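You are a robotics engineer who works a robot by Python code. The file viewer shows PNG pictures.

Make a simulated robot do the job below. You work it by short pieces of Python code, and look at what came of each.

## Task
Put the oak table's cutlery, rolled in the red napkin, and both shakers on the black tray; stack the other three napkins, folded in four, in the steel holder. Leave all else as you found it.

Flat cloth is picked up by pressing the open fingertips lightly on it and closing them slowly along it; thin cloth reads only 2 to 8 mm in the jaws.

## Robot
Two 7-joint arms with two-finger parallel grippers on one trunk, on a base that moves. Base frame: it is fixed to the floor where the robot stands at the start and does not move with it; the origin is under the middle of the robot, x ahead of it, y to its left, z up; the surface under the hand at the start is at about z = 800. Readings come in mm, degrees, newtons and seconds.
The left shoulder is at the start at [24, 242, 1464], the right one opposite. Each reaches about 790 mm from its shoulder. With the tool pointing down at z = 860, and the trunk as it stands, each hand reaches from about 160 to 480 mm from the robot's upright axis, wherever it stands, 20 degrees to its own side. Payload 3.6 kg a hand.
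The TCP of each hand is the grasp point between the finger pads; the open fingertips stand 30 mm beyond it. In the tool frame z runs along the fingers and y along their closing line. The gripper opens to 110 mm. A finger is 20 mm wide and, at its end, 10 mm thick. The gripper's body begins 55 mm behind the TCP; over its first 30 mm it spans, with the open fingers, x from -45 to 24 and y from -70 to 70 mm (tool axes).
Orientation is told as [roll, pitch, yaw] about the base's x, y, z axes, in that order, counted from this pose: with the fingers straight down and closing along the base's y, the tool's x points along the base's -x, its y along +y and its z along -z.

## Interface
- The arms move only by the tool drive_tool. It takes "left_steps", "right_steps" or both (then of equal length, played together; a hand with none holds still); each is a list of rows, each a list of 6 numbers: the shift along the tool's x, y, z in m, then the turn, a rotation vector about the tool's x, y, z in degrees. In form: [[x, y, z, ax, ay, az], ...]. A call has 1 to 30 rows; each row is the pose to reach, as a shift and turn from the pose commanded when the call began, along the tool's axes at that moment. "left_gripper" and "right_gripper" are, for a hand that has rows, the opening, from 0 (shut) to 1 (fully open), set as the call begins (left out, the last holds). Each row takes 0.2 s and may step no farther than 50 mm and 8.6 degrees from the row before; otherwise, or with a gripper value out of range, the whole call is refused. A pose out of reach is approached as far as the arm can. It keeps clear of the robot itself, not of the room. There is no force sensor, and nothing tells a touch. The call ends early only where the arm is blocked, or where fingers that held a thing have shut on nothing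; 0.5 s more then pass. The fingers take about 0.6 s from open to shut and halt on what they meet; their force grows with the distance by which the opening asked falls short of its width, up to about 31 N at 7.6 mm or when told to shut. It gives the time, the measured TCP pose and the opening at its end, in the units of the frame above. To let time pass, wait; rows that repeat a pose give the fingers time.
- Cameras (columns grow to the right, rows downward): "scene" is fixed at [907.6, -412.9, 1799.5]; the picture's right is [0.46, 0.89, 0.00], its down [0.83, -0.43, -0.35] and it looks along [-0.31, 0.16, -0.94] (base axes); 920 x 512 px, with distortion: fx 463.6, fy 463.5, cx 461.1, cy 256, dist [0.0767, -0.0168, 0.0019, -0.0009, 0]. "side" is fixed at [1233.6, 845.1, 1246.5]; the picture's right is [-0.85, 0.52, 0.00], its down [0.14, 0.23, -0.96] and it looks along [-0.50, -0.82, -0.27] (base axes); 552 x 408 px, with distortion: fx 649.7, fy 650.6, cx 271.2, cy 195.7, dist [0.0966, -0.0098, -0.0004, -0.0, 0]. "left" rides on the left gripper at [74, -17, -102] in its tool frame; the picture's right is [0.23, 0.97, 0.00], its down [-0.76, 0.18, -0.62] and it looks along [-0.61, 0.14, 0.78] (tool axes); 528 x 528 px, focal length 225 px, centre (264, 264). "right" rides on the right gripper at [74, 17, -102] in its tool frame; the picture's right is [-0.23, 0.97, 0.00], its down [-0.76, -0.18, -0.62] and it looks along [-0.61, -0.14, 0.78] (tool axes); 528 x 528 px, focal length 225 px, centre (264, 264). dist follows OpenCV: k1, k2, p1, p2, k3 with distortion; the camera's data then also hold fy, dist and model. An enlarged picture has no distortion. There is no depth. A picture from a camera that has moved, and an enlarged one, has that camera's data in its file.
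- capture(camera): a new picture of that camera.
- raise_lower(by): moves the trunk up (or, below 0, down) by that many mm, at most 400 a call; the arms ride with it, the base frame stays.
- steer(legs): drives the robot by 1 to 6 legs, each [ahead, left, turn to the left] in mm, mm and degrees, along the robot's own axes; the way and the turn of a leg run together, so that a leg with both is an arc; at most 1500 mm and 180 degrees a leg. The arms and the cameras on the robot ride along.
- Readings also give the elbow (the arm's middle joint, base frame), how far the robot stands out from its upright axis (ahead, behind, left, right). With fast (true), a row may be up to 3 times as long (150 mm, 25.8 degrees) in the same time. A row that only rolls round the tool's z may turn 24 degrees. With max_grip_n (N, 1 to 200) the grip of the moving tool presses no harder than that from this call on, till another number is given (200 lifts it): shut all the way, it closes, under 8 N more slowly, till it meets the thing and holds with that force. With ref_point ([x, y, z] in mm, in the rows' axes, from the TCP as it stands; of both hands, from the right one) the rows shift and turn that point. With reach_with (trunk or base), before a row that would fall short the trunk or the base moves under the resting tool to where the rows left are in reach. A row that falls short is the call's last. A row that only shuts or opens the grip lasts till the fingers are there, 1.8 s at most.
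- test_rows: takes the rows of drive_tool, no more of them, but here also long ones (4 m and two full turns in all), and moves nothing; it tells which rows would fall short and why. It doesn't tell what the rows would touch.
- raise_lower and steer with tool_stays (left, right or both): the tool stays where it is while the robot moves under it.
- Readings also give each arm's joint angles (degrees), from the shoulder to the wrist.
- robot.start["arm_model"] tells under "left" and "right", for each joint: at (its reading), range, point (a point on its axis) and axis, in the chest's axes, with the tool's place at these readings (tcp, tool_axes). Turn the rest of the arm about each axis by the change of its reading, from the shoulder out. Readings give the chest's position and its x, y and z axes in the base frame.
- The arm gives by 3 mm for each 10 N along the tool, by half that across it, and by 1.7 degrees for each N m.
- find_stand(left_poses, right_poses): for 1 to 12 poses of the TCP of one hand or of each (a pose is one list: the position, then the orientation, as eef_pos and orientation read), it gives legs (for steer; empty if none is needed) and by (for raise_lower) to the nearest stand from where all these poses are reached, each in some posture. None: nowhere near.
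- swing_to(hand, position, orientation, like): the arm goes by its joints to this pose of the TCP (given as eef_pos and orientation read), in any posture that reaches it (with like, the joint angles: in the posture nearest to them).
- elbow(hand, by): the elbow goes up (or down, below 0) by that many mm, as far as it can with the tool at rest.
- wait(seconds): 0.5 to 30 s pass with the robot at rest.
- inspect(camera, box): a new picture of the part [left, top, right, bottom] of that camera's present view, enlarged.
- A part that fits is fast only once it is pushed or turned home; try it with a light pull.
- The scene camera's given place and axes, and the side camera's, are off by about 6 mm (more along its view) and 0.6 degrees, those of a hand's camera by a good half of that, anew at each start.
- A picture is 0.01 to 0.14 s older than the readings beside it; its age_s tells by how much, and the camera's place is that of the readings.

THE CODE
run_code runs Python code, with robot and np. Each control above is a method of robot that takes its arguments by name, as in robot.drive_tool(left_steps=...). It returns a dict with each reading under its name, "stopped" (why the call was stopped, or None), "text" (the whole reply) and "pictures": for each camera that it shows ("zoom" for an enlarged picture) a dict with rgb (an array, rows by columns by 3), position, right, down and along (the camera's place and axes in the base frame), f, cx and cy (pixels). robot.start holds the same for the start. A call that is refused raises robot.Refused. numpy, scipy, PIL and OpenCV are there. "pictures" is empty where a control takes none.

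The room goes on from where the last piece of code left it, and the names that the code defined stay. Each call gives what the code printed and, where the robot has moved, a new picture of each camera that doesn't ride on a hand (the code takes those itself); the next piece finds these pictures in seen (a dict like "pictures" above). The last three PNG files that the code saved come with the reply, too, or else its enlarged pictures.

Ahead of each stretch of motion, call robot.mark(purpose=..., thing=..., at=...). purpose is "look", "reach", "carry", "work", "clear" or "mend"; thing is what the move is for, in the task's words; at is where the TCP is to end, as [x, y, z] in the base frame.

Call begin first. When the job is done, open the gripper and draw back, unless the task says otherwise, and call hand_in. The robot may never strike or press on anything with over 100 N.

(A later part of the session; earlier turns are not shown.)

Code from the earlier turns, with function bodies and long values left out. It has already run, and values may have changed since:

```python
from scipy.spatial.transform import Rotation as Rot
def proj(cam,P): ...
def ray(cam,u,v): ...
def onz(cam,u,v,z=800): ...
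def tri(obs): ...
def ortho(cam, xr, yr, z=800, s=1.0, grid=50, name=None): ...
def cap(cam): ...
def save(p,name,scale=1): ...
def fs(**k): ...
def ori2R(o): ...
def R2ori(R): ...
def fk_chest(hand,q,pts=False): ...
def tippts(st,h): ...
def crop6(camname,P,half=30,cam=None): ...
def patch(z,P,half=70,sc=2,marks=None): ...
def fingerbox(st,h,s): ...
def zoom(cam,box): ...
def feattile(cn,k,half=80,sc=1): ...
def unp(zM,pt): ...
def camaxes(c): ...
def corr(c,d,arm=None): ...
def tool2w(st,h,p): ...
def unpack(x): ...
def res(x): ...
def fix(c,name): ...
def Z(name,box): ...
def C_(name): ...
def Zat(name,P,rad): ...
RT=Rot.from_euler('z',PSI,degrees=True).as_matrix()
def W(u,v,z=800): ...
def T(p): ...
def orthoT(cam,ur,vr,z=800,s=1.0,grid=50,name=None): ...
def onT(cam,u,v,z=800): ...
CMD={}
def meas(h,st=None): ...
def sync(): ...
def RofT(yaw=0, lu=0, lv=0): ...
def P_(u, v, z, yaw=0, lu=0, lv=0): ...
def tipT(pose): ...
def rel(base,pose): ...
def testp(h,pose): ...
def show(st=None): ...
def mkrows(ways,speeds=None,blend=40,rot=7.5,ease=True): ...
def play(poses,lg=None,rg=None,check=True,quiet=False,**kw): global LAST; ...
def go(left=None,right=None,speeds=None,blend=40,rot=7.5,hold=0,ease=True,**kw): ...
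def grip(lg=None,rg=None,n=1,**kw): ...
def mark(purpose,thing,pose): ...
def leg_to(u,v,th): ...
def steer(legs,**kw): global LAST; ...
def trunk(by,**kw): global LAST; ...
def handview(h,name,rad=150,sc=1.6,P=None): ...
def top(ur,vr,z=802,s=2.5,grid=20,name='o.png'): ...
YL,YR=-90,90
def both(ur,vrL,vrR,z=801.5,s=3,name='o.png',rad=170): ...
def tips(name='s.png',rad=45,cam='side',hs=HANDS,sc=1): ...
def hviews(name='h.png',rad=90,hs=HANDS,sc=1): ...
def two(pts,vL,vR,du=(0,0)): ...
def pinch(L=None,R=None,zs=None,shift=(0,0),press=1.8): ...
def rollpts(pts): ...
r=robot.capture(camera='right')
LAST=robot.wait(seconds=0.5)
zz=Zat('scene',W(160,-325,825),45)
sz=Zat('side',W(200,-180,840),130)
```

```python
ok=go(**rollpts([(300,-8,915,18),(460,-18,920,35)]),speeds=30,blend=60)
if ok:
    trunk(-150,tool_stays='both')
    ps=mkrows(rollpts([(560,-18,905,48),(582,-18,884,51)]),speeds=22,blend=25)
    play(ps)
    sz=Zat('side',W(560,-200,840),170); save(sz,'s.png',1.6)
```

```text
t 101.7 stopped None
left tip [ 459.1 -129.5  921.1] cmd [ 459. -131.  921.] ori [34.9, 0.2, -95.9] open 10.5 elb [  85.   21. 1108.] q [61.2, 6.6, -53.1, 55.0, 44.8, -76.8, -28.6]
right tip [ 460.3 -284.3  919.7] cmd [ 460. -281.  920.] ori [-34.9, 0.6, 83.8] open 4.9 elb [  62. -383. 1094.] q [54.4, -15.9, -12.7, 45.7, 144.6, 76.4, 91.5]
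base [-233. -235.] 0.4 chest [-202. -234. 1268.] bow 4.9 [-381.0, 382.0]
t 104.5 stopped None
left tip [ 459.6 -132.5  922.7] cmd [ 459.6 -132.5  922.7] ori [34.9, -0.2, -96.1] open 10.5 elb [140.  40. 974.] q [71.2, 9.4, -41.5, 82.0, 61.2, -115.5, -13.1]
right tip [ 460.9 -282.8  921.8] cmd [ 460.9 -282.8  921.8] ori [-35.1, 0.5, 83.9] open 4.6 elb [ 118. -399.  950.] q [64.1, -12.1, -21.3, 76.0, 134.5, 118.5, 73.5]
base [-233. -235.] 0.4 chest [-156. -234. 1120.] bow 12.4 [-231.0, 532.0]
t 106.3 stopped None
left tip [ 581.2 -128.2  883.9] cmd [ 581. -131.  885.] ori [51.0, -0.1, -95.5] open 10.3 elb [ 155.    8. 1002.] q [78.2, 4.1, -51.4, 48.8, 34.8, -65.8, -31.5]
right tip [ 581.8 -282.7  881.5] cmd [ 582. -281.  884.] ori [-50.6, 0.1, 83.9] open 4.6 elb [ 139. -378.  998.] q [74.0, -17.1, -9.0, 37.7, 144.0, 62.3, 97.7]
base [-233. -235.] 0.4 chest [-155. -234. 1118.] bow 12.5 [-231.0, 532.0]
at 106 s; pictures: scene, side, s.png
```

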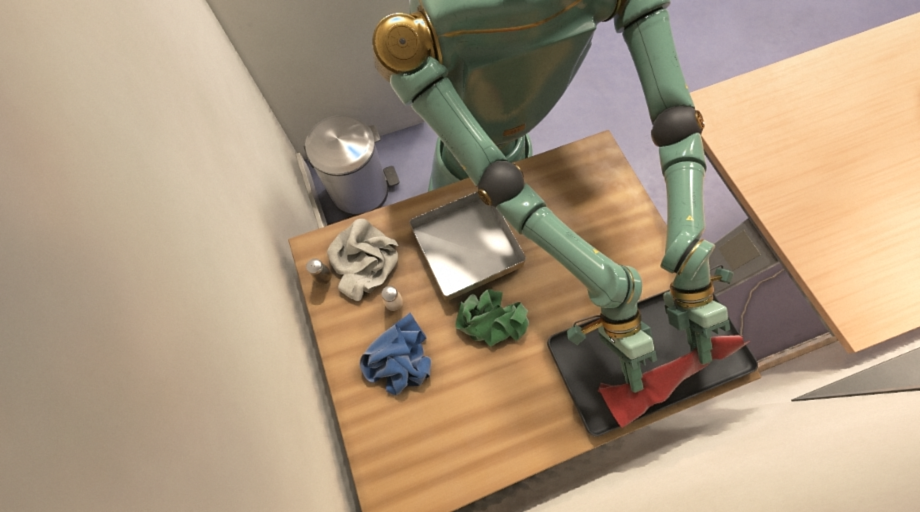

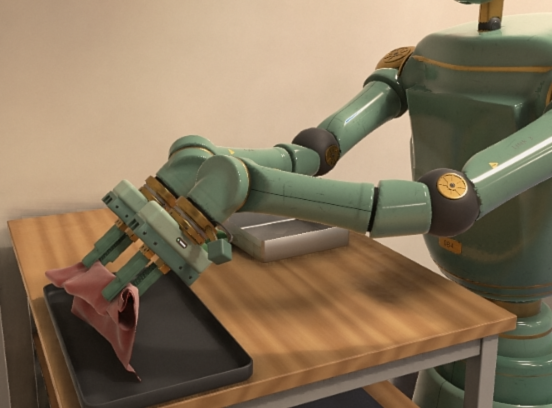

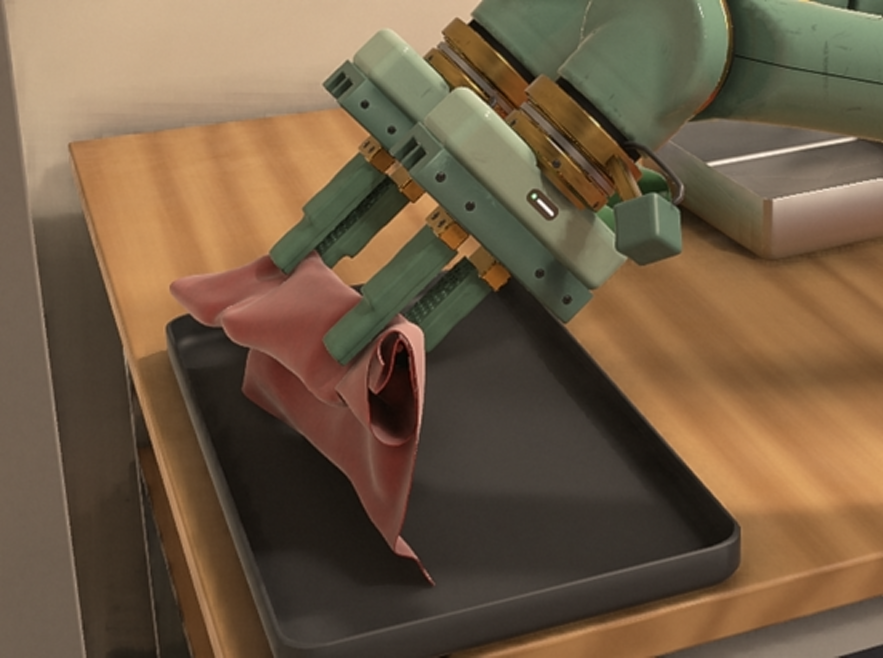

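```python
def rollpts(pts): return dict(left=[P_(u-1,-111+dv,z+1,yaw=YL,lu=l) for u,dv,z,l in pts],right=[P_(u,-264+dv,z,yaw=YR,lu=l) for u,dv,z,l in pts])
go(**rollpts([(572,-18,868,49),(548,-18,852,45),(530,-18,832,42)]),speeds=11,blend=15)
sz=Zat('side',W(550,-130,830),120); save(sz,'s.png',1.6)
zz=top((420,660),(-400,10),z=815,s=2.2)
```

```text
t 108.3 stopped None
left tip [ 529.5 -128.6  831.4] cmd [ 529. -129.  833.] ori [42.1, -0.3, -95.8] open 10.5 elb [138.  27. 966.] q [70.7, 7.3, -49.5, 60.0, 40.8, -78.1, -28.0]
right tip [ 529.7 -282.   830.3] cmd [ 530. -282.  832.] ori [-42.1, 0.0, 84.1] open 4.6 elb [ 115. -383.  949.] q [63.5, -16.1, -12.7, 52.0, 143.2, 77.2, 90.3]
base [-233. -235.] 0.4 chest [-155. -234. 1118.] bow 12.5 [-231.0, 532.0]
at 108 s; pictures: scene, side, s.png, o.png
```

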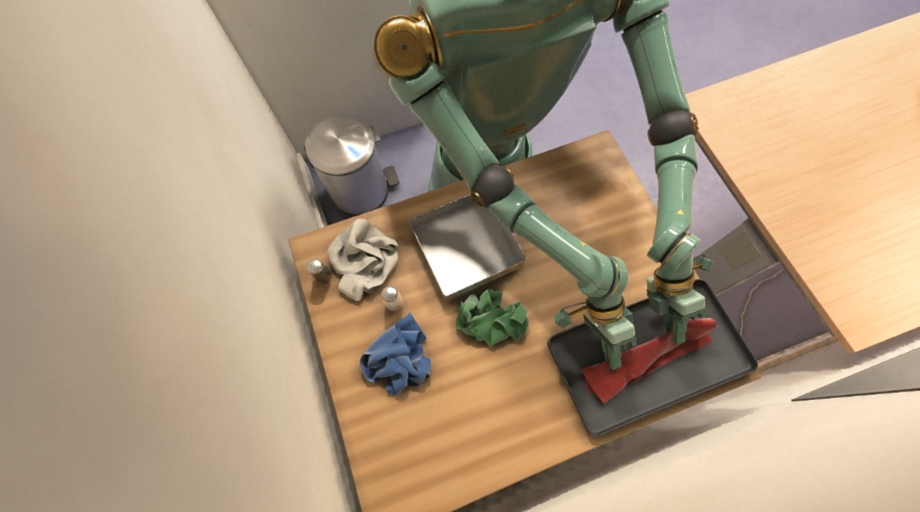

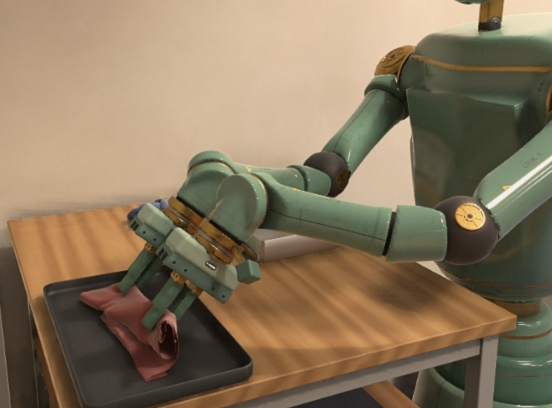

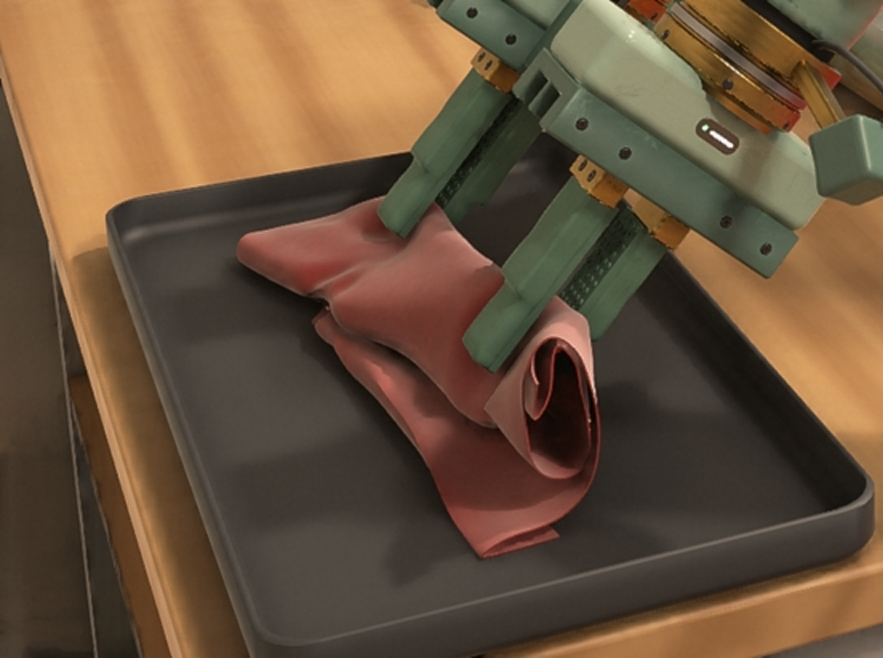

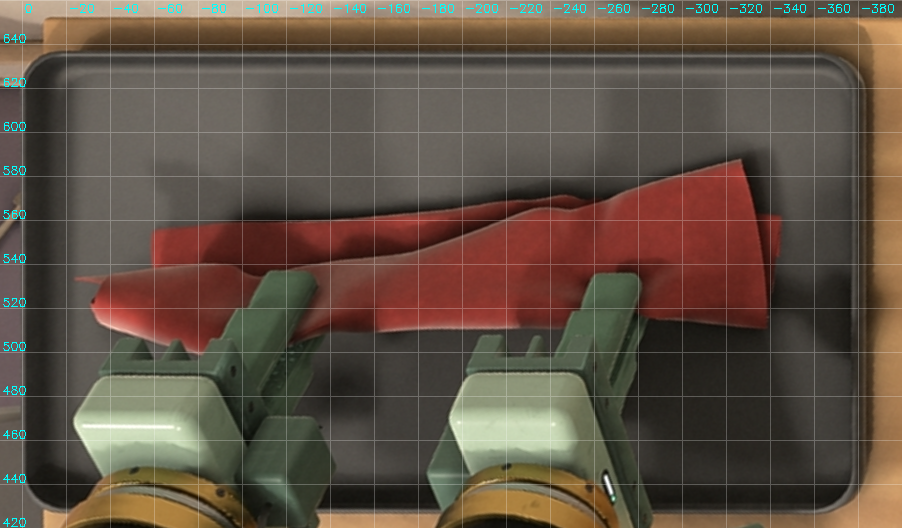

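```python
go(**rollpts([(533,-18,822,39)]),speeds=7,quiet=True)
mark('clear','rolled cutlery',P_(480,-282,890,yaw=90,lu=39))
grip(lg=26,rg=24,n=2,max_grip_n=200,quiet=True)
go(left=[P_(505,-127,860,yaw=YL,lu=39),P_(470,-100,915,yaw=YL,lu=35)],right=[P_(505,-284,858,yaw=YR,lu=39),P_(470,-320,915,yaw=YR,lu=35)],speeds=[14,30],blend=20)
sz=Zat('side',W(550,-150,820),130); save(sz,'s.png',1.6)
zz=top((420,660),(-400,10),z=815,s=2.2)
```

```text
t 117.5 stopped None
left tip [ 469.4 -100.5  912.9] cmd [ 470. -100.  915.] ori [35.2, 0.2, -96.2] open 26.5 elb [135.  62. 971.] q [70.6, 13.3, -40.9, 82.0, 61.2, -111.7, -17.4]
right tip [ 468.5 -318.9  914. ] cmd [ 470. -320.  915.] ori [-34.9, -0.3, 84.2] open 23.8 elb [ 118. -419.  939.] q [62.7, -8.8, -17.8, 78.4, 137.1, 117.6, 70.0]
base [-233. -235.] 0.4 chest [-155. -234. 1118.] bow 12.5 [-231.0, 532.0]
at 118 s; pictures: scene, side, s.png, o.png
```

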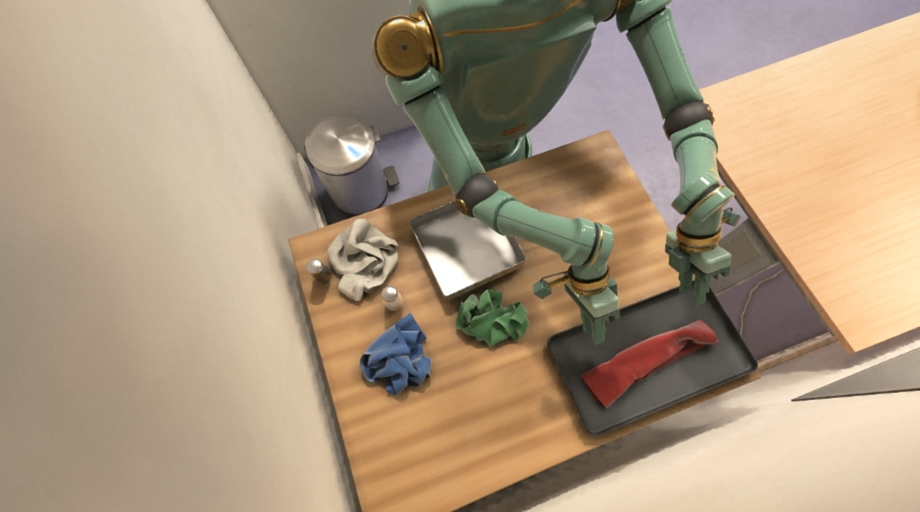

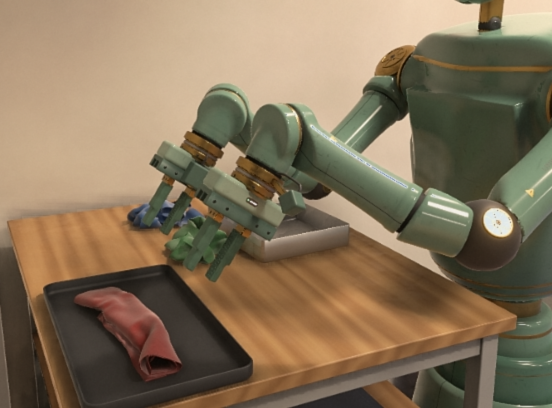

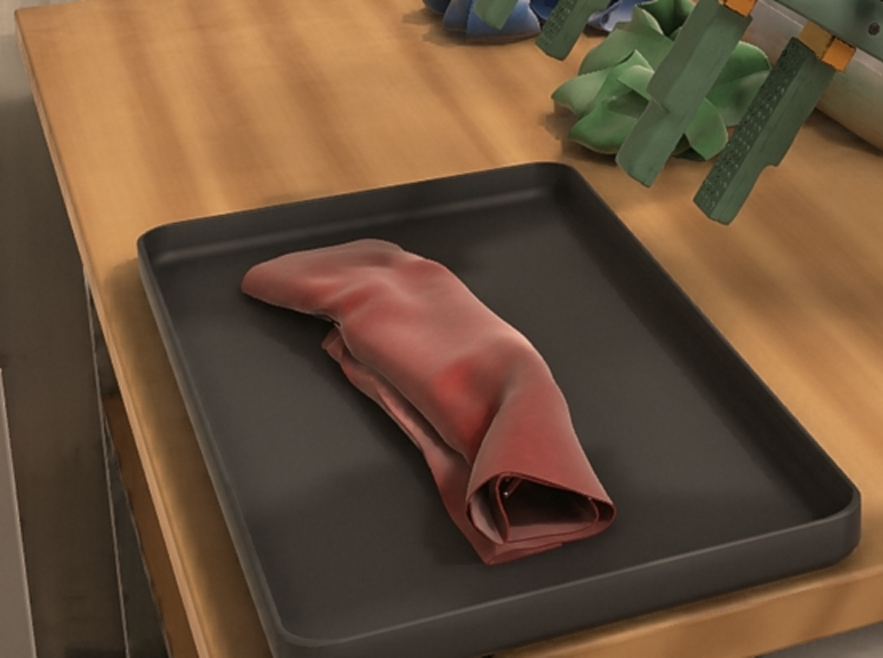

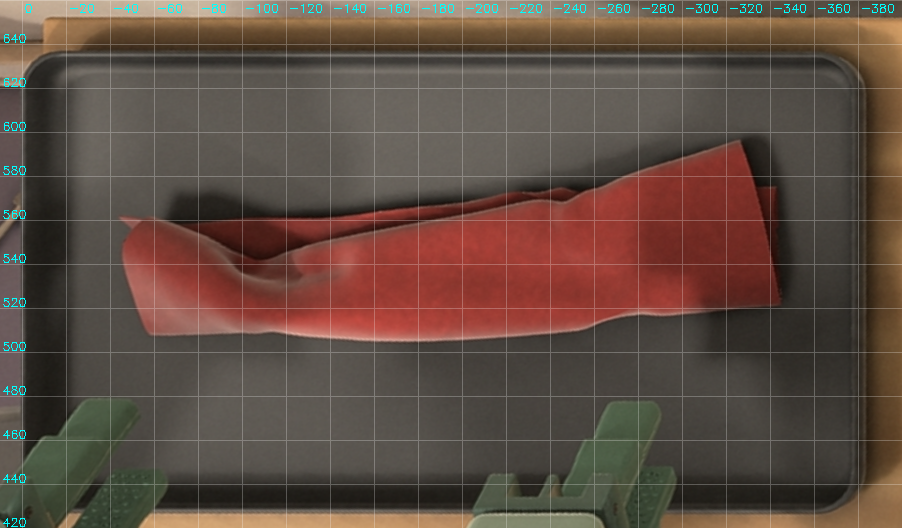

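```python
def PA(u,v,z,az=0,lean=0,yaw=0):
    # pose by the TCP; the fingers lean by 'lean' toward azimuth az (table frame)
    R=RT@Rot.from_euler('z',az,degrees=True).as_matrix()@RT.T@RofT(yaw,lean,0); return W(u,v,z),R
mark('reach','salt shaker',PA(233,-656,856,-24,34))
trunk(85,tool_stays='both')
def back(p,d): return p[0]-d*p[1][:,2],p[1]
G=PA(234,-657,856,-24,34)
go(left=[P_(400,-70,925,yaw=YL,lu=30),P_(300,-40,925,yaw=YL,lu=25),P_(280,-35,925,yaw=YL,lu=25)],right=[PA(330,-500,965,-10,34,45),back(G,110),back(G,65)],speeds=[42,42,25],blend=50,rg=66)
hz=handview('right','h.png',rad=200,sc=1.3)
sz=Zat('side',W(180,-700,850),100); save(sz,'s.png',1.3)
```

```text
t 119.4 stopped None
left tip [ 469.3 -100.9  911.8] cmd [ 469.3 -100.9  911.8] ori [35.2, 0.2, -96.1] open 26.5 elb [ 101.   52. 1044.] q [63.7, 12.0, -47.0, 67.8, 50.5, -89.7, -27.0]
right tip [ 469.1 -318.9  913.5] cmd [ 469.1 -318.9  913.5] ori [-34.9, -0.4, 84.2] open 23.8 elb [  78. -407. 1014.] q [54.9, -11.5, -13.0, 63.7, 143.7, 93.8, 79.2]
base [-233. -235.] 0.4 chest [-184. -235. 1202.] bow 7.7 [-316.0, 447.0]
t 123.3 stopped None
left tip [279.7 -35.  926.9] cmd [280. -35. 925.] ori [24.9, -0.1, -95.9] open 26.5 elb [  18.  166. 1005.] q [46.3, 33.9, -39.8, 117.1, 81.9, -128.7, 4.1]
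right tip [ 215.3 -648.9  886.7] cmd [ 216.1 -649.   885. ] ori [0.2, -34.4, -29.9] open 65.9 elb [ -75. -439.  903.] q [20.1, -9.8, 33.7, 126.8, 130.8, 120.7, 122.9]
base [-233. -235.] 0.4 chest [-185. -235. 1203.] bow 7.6 [-316.0, 447.0]
at 123 s; pictures: scene, side, h.png, s.png
```

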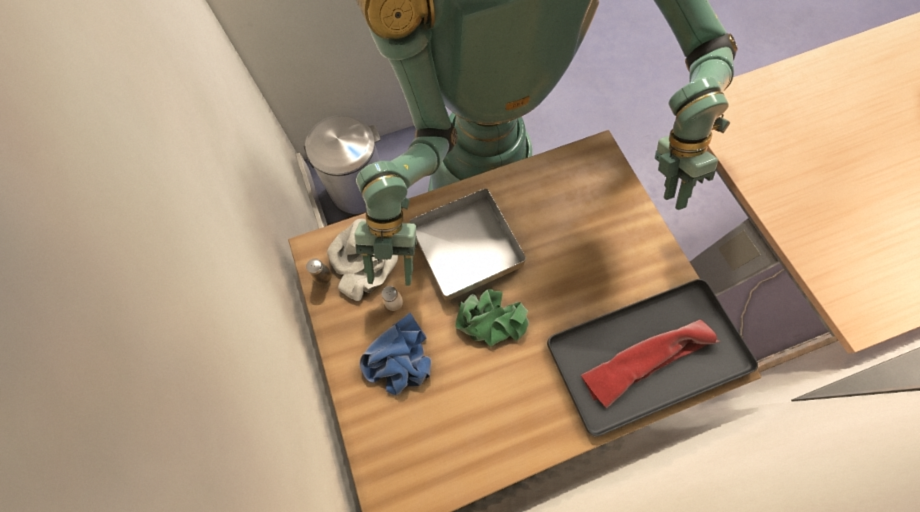

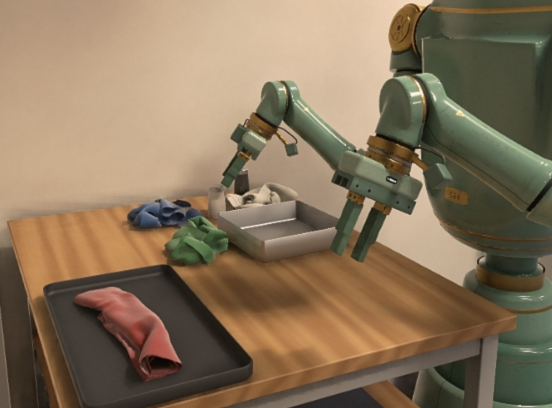

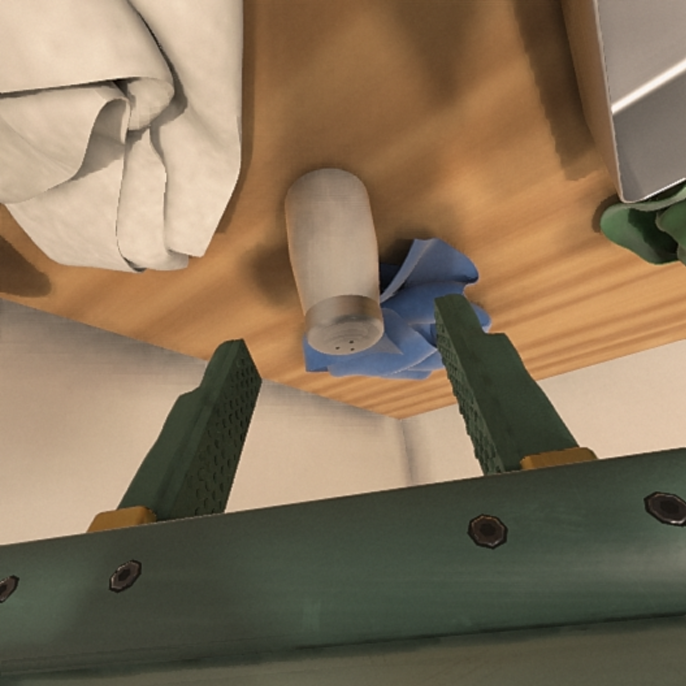

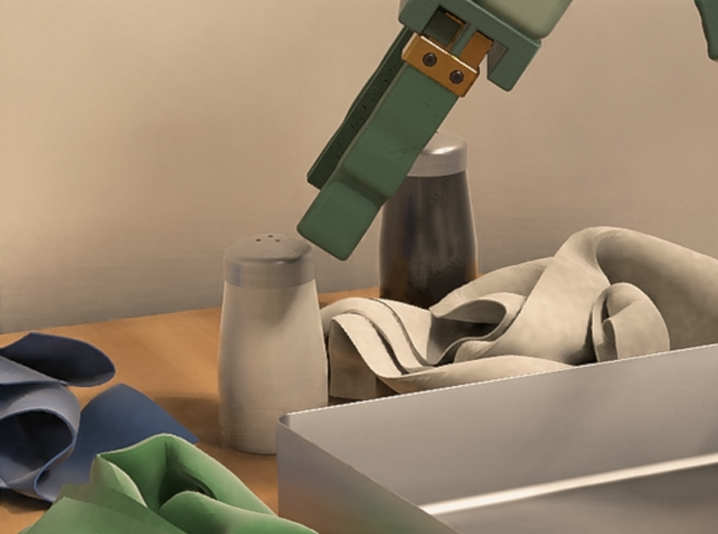

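```python
p=onT(hz,346/1.3,346/1.3,877.5); print(p)
G=PA(p[0],p[1],852,-24,34)
go(right=[G],speeds=20,quiet=True)
grip(rg=0,max_grip_n=15)
if 30<LAST['right_opening']<45:
    Pp=PA(470,-340,857,12,34)
    mark('carry','salt shaker',Pp)
    go(right=[PA(p[0]+3,p[1]+3,900,-24,34),PA(290,-590,945,-15,34),PA(450,-370,940,9,34),PA(470,-340,900,12,34),PA(470,-340,866,12,34)],speeds=[25,40,42,32,16],blend=45)
    sz=Zat('side',W(470,-340,830),80); save(sz,'s.png',1.3)
    hz=handview('right','h.png',rad=200,sc=1.3)
```

```text
[ 234.51 -659.28  877.5 ]
t 126.5 stopped None
left tip [280.  -35.  926.5] cmd [280. -35. 925.] ori [24.9, -0.1, -95.9] open 26.5 elb [  18.  166. 1004.] q [46.4, 33.9, -39.8, 117.0, 81.9, -128.6, 4.1]
right tip [ 249.1 -666.5  828.6] cmd [ 249.8 -666.1  827.1] ori [0.1, -34.2, -29.8] open 35.1 elb [ -72. -446.  903.] q [20.6, -8.6, 35.4, 112.7, 141.7, 102.0, 133.1]
base [-233. -235.] 0.4 chest [-185. -235. 1203.] bow 7.7 [-316.0, 447.0]
t 130.2 stopped None
left tip [280.3 -34.9 926.6] cmd [280. -35. 925.] ori [24.8, -0.1, -95.9] open 26.5 elb [  19.  167. 1004.] q [46.4, 33.9, -39.8, 117.0, 82.0, -128.7, 4.2]
right tip [ 486.7 -337.6  842.5] cmd [ 486.4 -336.5  841.1] ori [0.2, -34.0, 5.8] open 35.1 elb [  77. -387. 1021.] q [55.8, -17.4, 11.9, 49.5, 144.6, 73.8, 149.4]
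base [-233. -235.] 0.4 chest [-185. -235. 1202.] bow 7.7 [-316.0, 447.0]
at 130 s; pictures: scene, side, s.png, h.png
```

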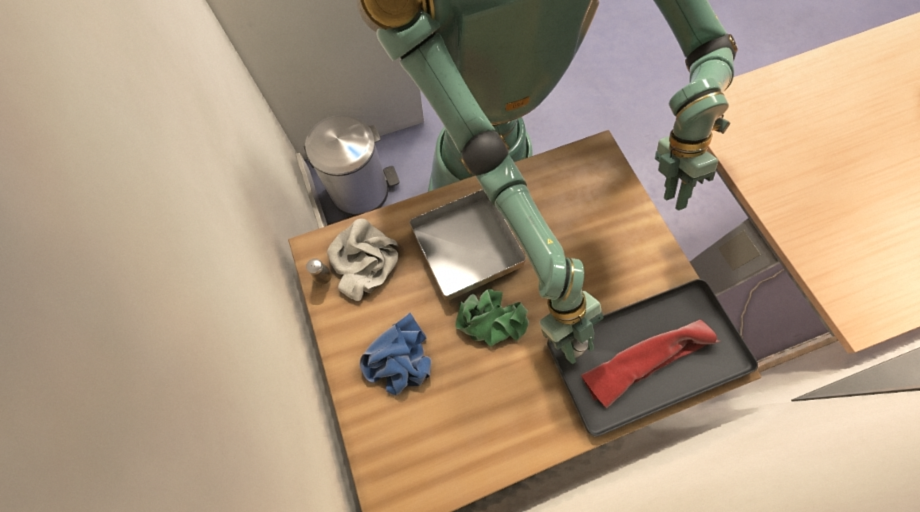

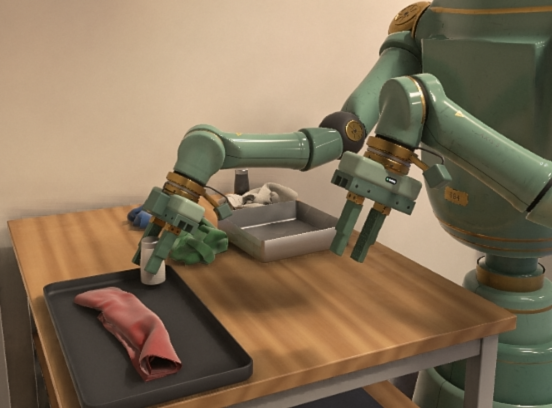

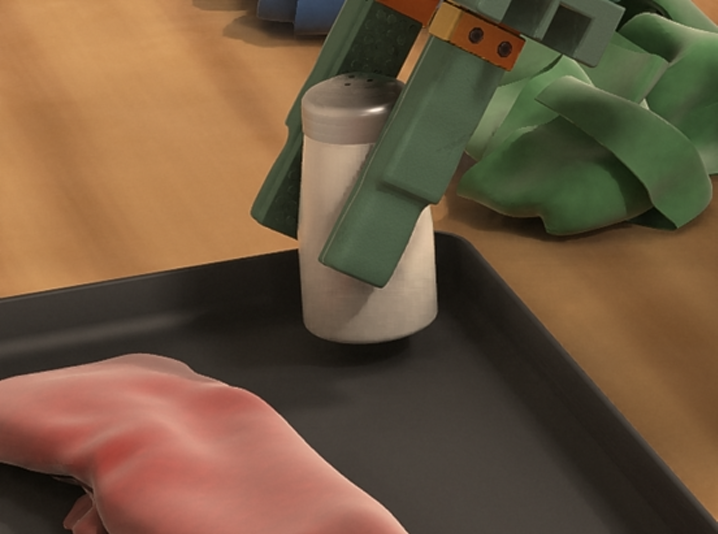

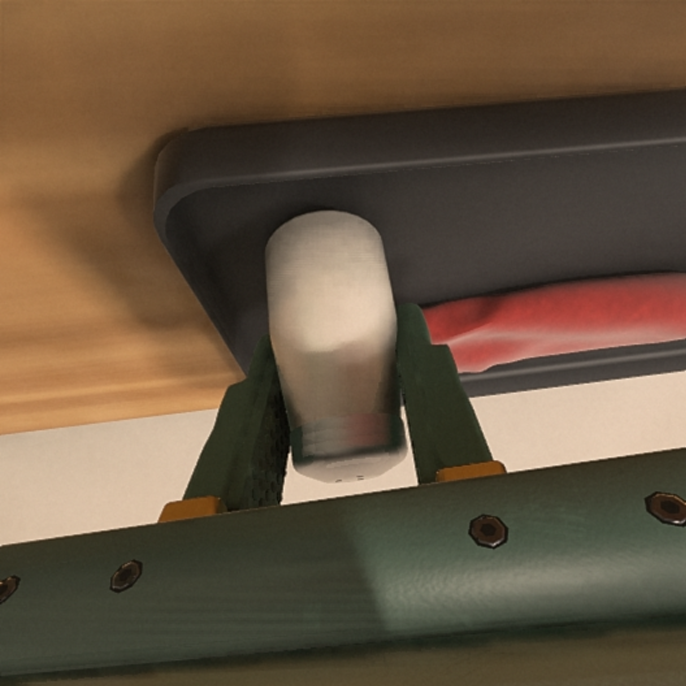

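```python
Pp=PA(472,-339,854.5,12,34)
go(right=[Pp],speeds=6)
mark('reach','pepper shaker',PA(118,-786,854,-45,34))
grip(rg=56,quiet=True,max_grip_n=200)
G=PA(118,-786,854,-45,34)
go(right=[back(Pp,85),PA(330,-480,965,-10,34),PA(130,-670,965,-38,34),back(G,110),back(G,65)],speeds=[25,42,42,35,22],blend=45)
hz=handview('right','h.png',rad=200,sc=1.3)
```

```text
t 131.2 stopped None
left tip [279.9 -34.7 926.9] cmd [280. -35. 925.] ori [24.9, -0.1, -95.9] open 26.5 elb [  19.  167. 1004.] q [46.4, 33.9, -39.8, 117.0, 82.0, -128.7, 4.2]
right tip [ 488.1 -336.   833.5] cmd [ 488.4 -335.5  829.6] ori [0.0, -34.1, 5.9] open 35.1 elb [  79. -388. 1024.] q [56.4, -17.3, 12.7, 46.4, 145.0, 70.7, 150.7]
base [-233. -235.] 0.4 chest [-185. -234. 1203.] bow 7.7 [-316.0, 447.0]
t 136.3 stopped None
left tip [280.1 -35.  926.7] cmd [280. -35. 925.] ori [24.9, -0.1, -95.9] open 26.5 elb [  18.  166. 1004.] q [46.4, 33.9, -39.8, 117.0, 82.0, -128.7, 4.1]
right tip [ 103.  -771.4  884.7] cmd [ 104.2 -772.2  883. ] ori [0.2, -34.4, -50.9] open 56.2 elb [-108. -488.  893.] q [15.0, -2.2, 53.4, 130.4, 136.0, 122.9, 126.7]
base [-233. -235.] 0.4 chest [-185. -235. 1203.] bow 7.7 [-316.0, 447.0]
at 136 s; pictures: scene, side, h.png
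```

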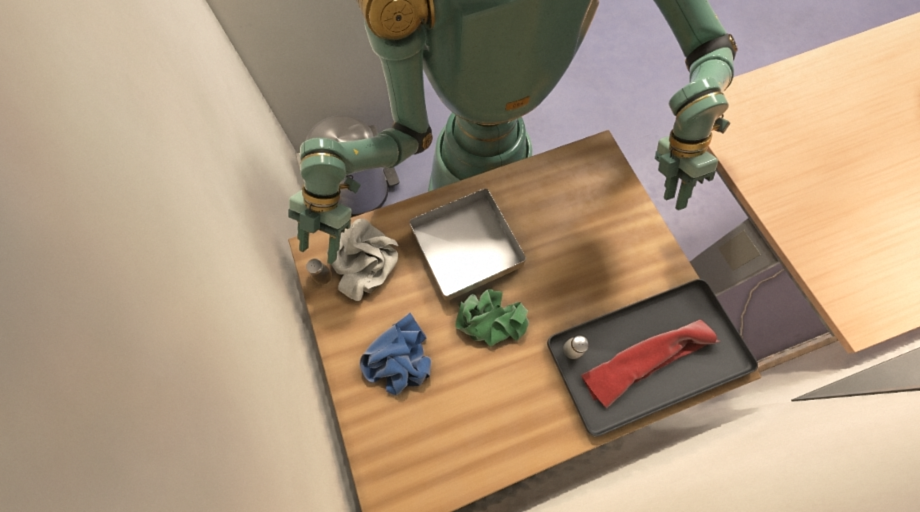

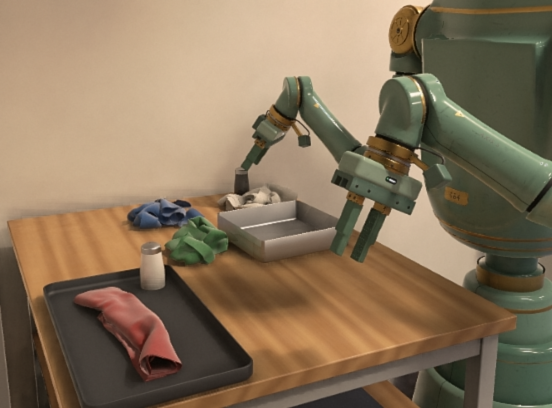

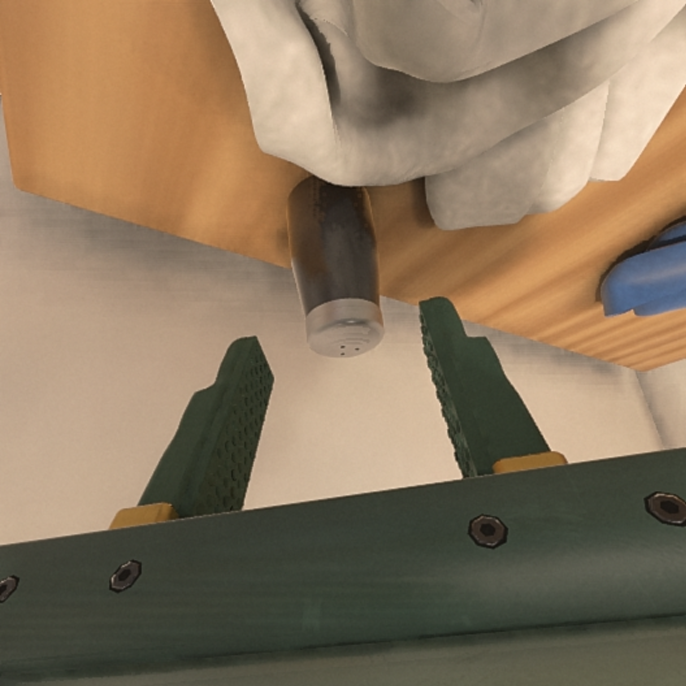

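```python
p=onT(hz,349/1.3,349/1.3,877.5); print(p)
G=PA(p[0],p[1],853,-45,34)
go(right=[G],speeds=20,quiet=True)
grip(rg=0,max_grip_n=15)
if 30<LAST['right_opening']<45:
    Pp=PA(470,-272,858,17,34)
    mark('carry','pepper shaker',Pp)
    go(right=[PA(p[0]-2,p[1]+6,905,-45,34),PA(170,-690,950,-35,34),PA(330,-440,955,-3,34),PA(440,-285,945,15,34),PA(470,-272,900,17,34),Pp],speeds=[25,40,42,42,30,11],blend=45)
    sz=Zat('side',W(470,-290,830),80); save(sz,'s.png',1.3)
```

```text
[ 117.33 -786.67  877.5 ]
t 139.1 stopped None
left tip [280.2 -35.2 926.6] cmd [280. -35. 925.] ori [24.8, -0.1, -95.9] open 26.5 elb [  18.  166. 1004.] q [46.4, 33.9, -39.8, 117.0, 81.9, -128.7, 4.1]
right tip [ 128.6 -798.2  829.5] cmd [ 129.2 -798.5  828.1] ori [0.1, -34.3, -50.9] open 35.4 elb [ -88. -478.  897.] q [19.0, -4.1, 57.0, 116.9, 143.9, 104.1, 131.9]
base [-233. -235.] 0.4 chest [-185. -235. 1203.] bow 7.7 [-316.0, 447.0]
t 144.0 stopped None
left tip [280.2 -34.9 926.6] cmd [280. -35. 925.] ori [24.8, -0.1, -95.9] open 26.5 elb [  19.  167. 1004.] q [46.4, 33.9, -39.8, 117.0, 82.0, -128.7, 4.2]
right tip [ 485.5 -267.4  834.5] cmd [ 486.  -267.1  833.1] ori [-0.1, -34.1, 11.1] open 35.4 elb [  88. -374. 1045.] q [60.4, -19.7, 6.1, 36.6, 148.4, 65.7, 156.7]
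base [-233. -235.] 0.4 chest [-185. -234. 1202.] bow 7.7 [-316.0, 447.0]
at 144 s; pictures: scene, side, s.png
```

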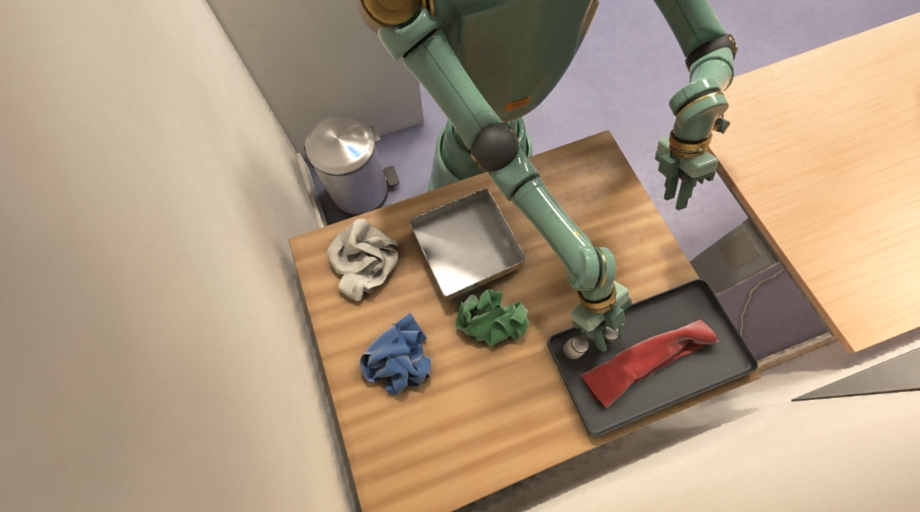

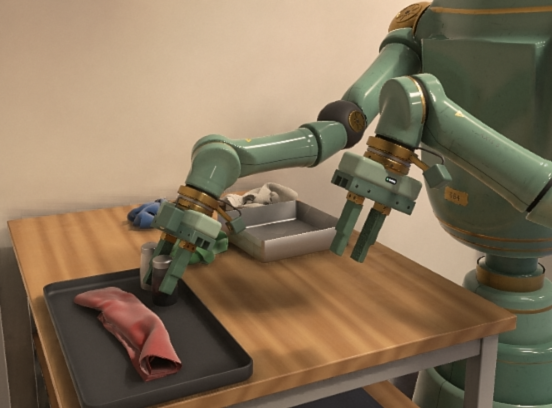

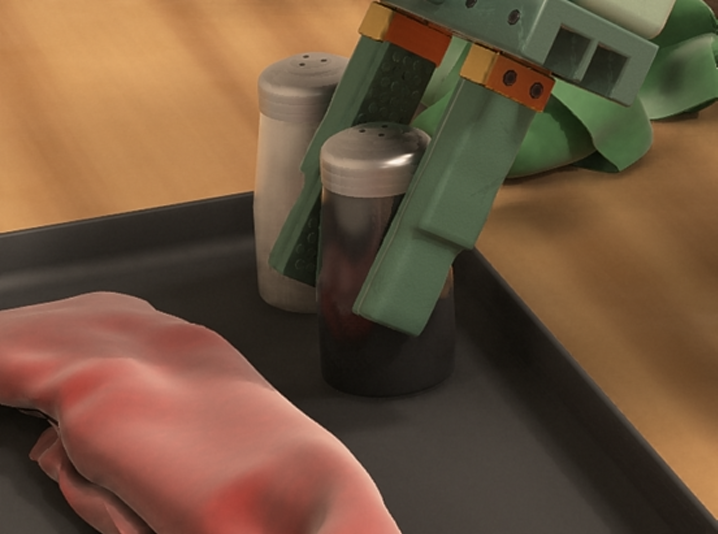

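```python
zg=Zat('scene',W(345,-465,830),88); save(zg,'g.png',1.5)
zb=Zat('scene',W(345,-685,830),88); save(zb,'b.png',1.5)
zw=Zat('scene',W(110,-680,830),95); save(zw,'w.png',1.5)
```

```text
at 144 s; pictures: g.png, b.png, w.png
```

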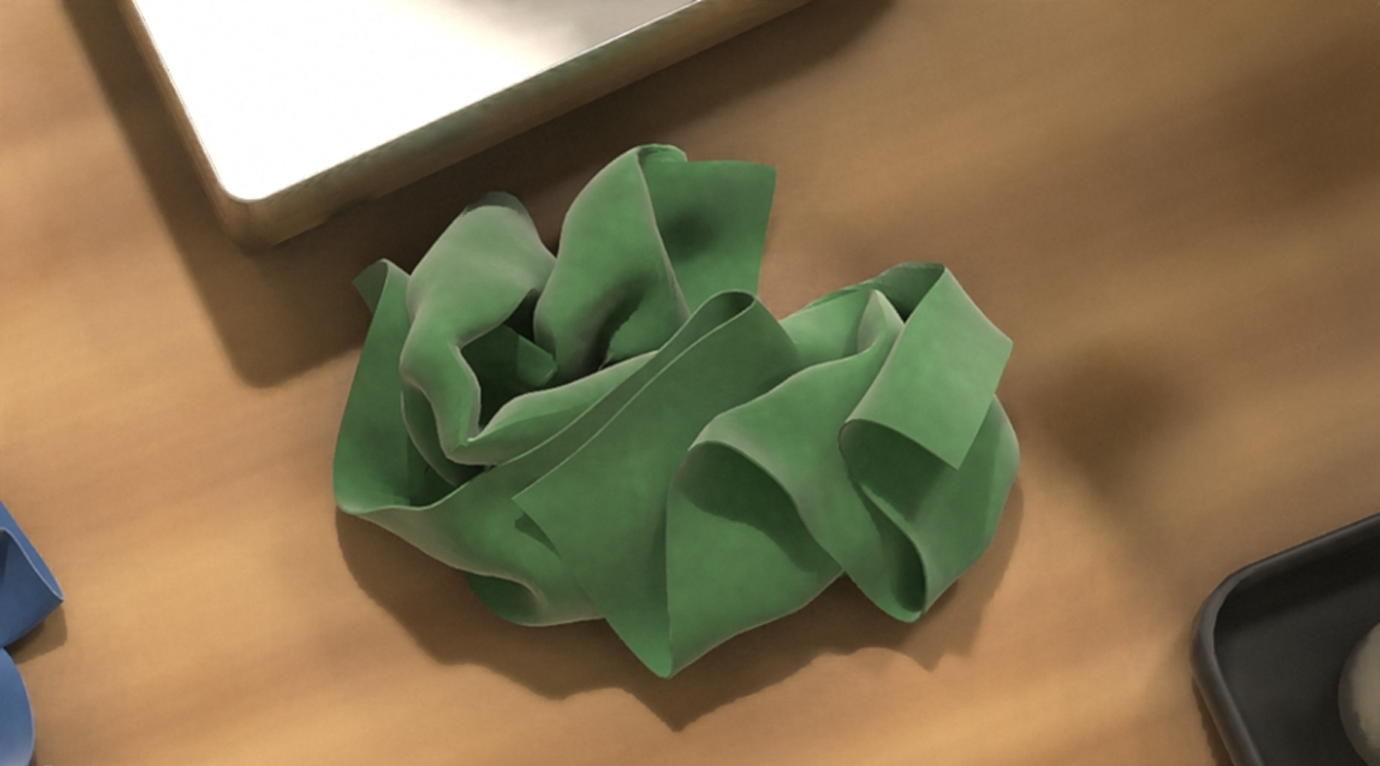

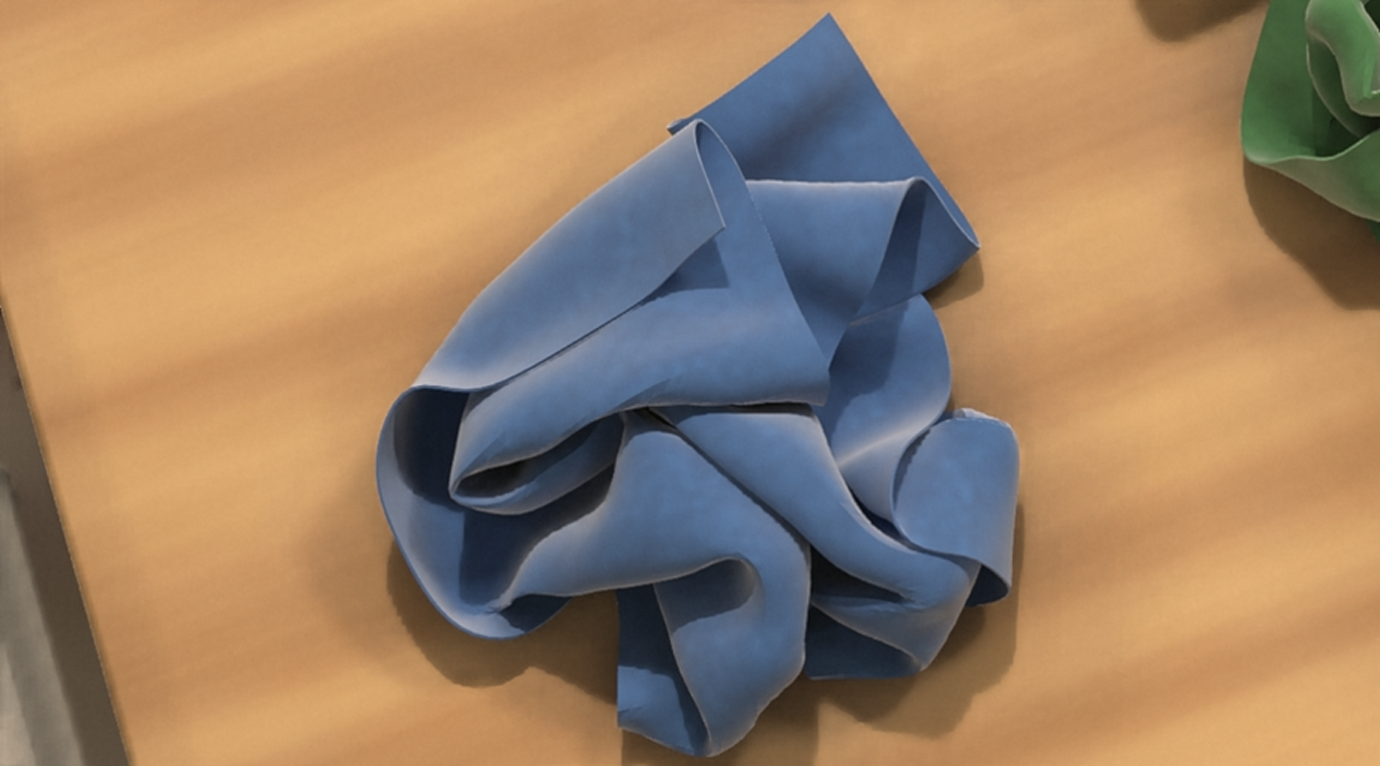

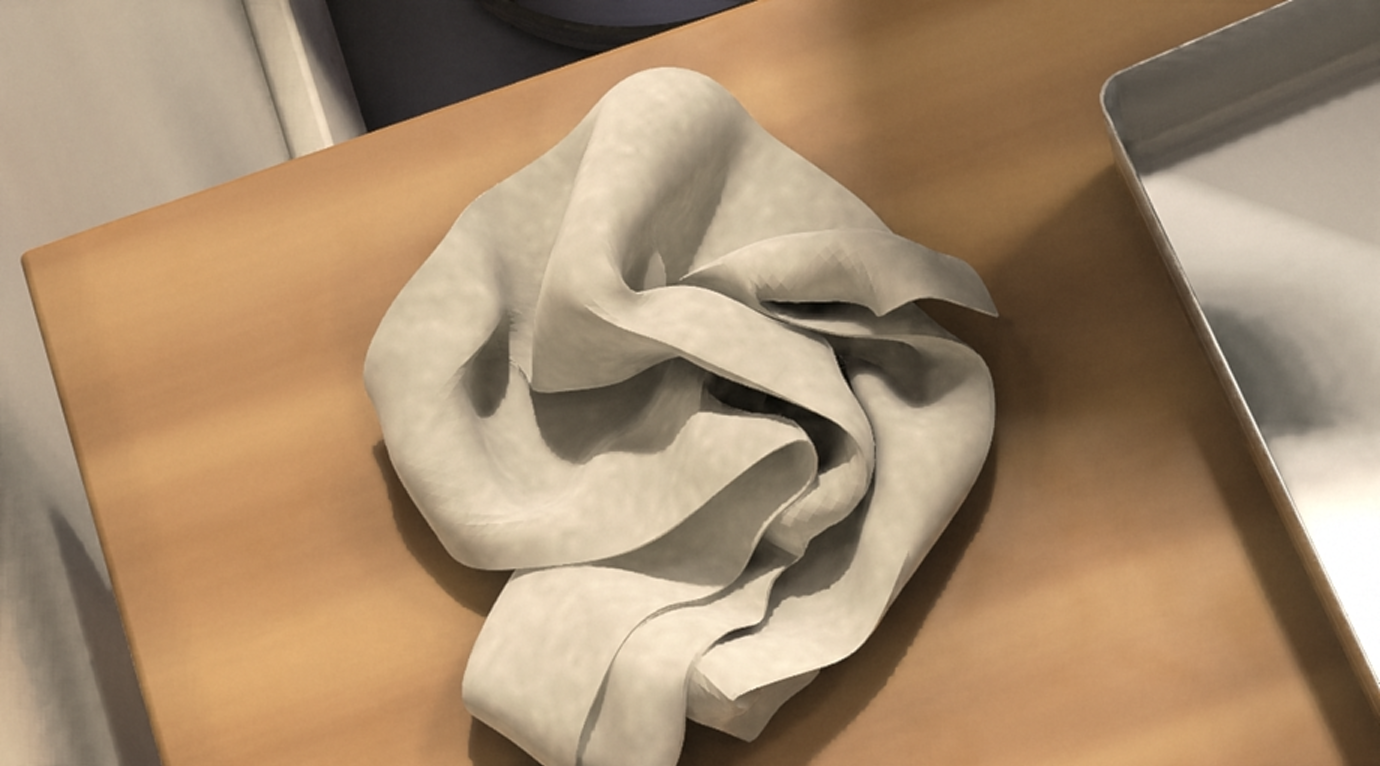

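```python
mark('clear','pepper shaker',PA(330,-400,1010,0,34))
grip(rg=52,quiet=True,max_grip_n=200)
go(right=[back(Pp,90),PA(300,-420,1020,0,34)],speeds=[25,42],blend=45,quiet=True)
trunk(190,tool_stays='both')
sg=Zat('side',W(345,-465,825),70); sb=Zat('side',W(320,-670,825),75); sw=Zat('side',W(120,-650,835),80)
save(sg,'g.png',1.8);save(sb,'b.png',1.8);save(sw,'w.png',1.8)
```

```text
t 149.8 stopped None
left tip [279.7 -34.7 925.7] cmd [279.7 -34.7 925.7] ori [24.8, 0.0, -95.9] open 26.5 elb [ -41.  143. 1116.] q [32.6, 29.5, -45.9, 94.9, 52.6, -92.9, -19.7]
right tip [ 316.  -419.8  995.1] cmd [ 316.  -419.8  995.1] ori [-0.1, -34.0, -5.9] open 52.4 elb [ -73. -431. 1065.] q [20.5, -8.0, -2.8, 100.1, 139.5, 102.0, 149.9]
base [-233. -235.] 0.4 chest [-218. -234. 1350.] bow 2.4 [-465.0, 298.0]
at 150 s; pictures: scene, side, g.png, b.png, w.png
```

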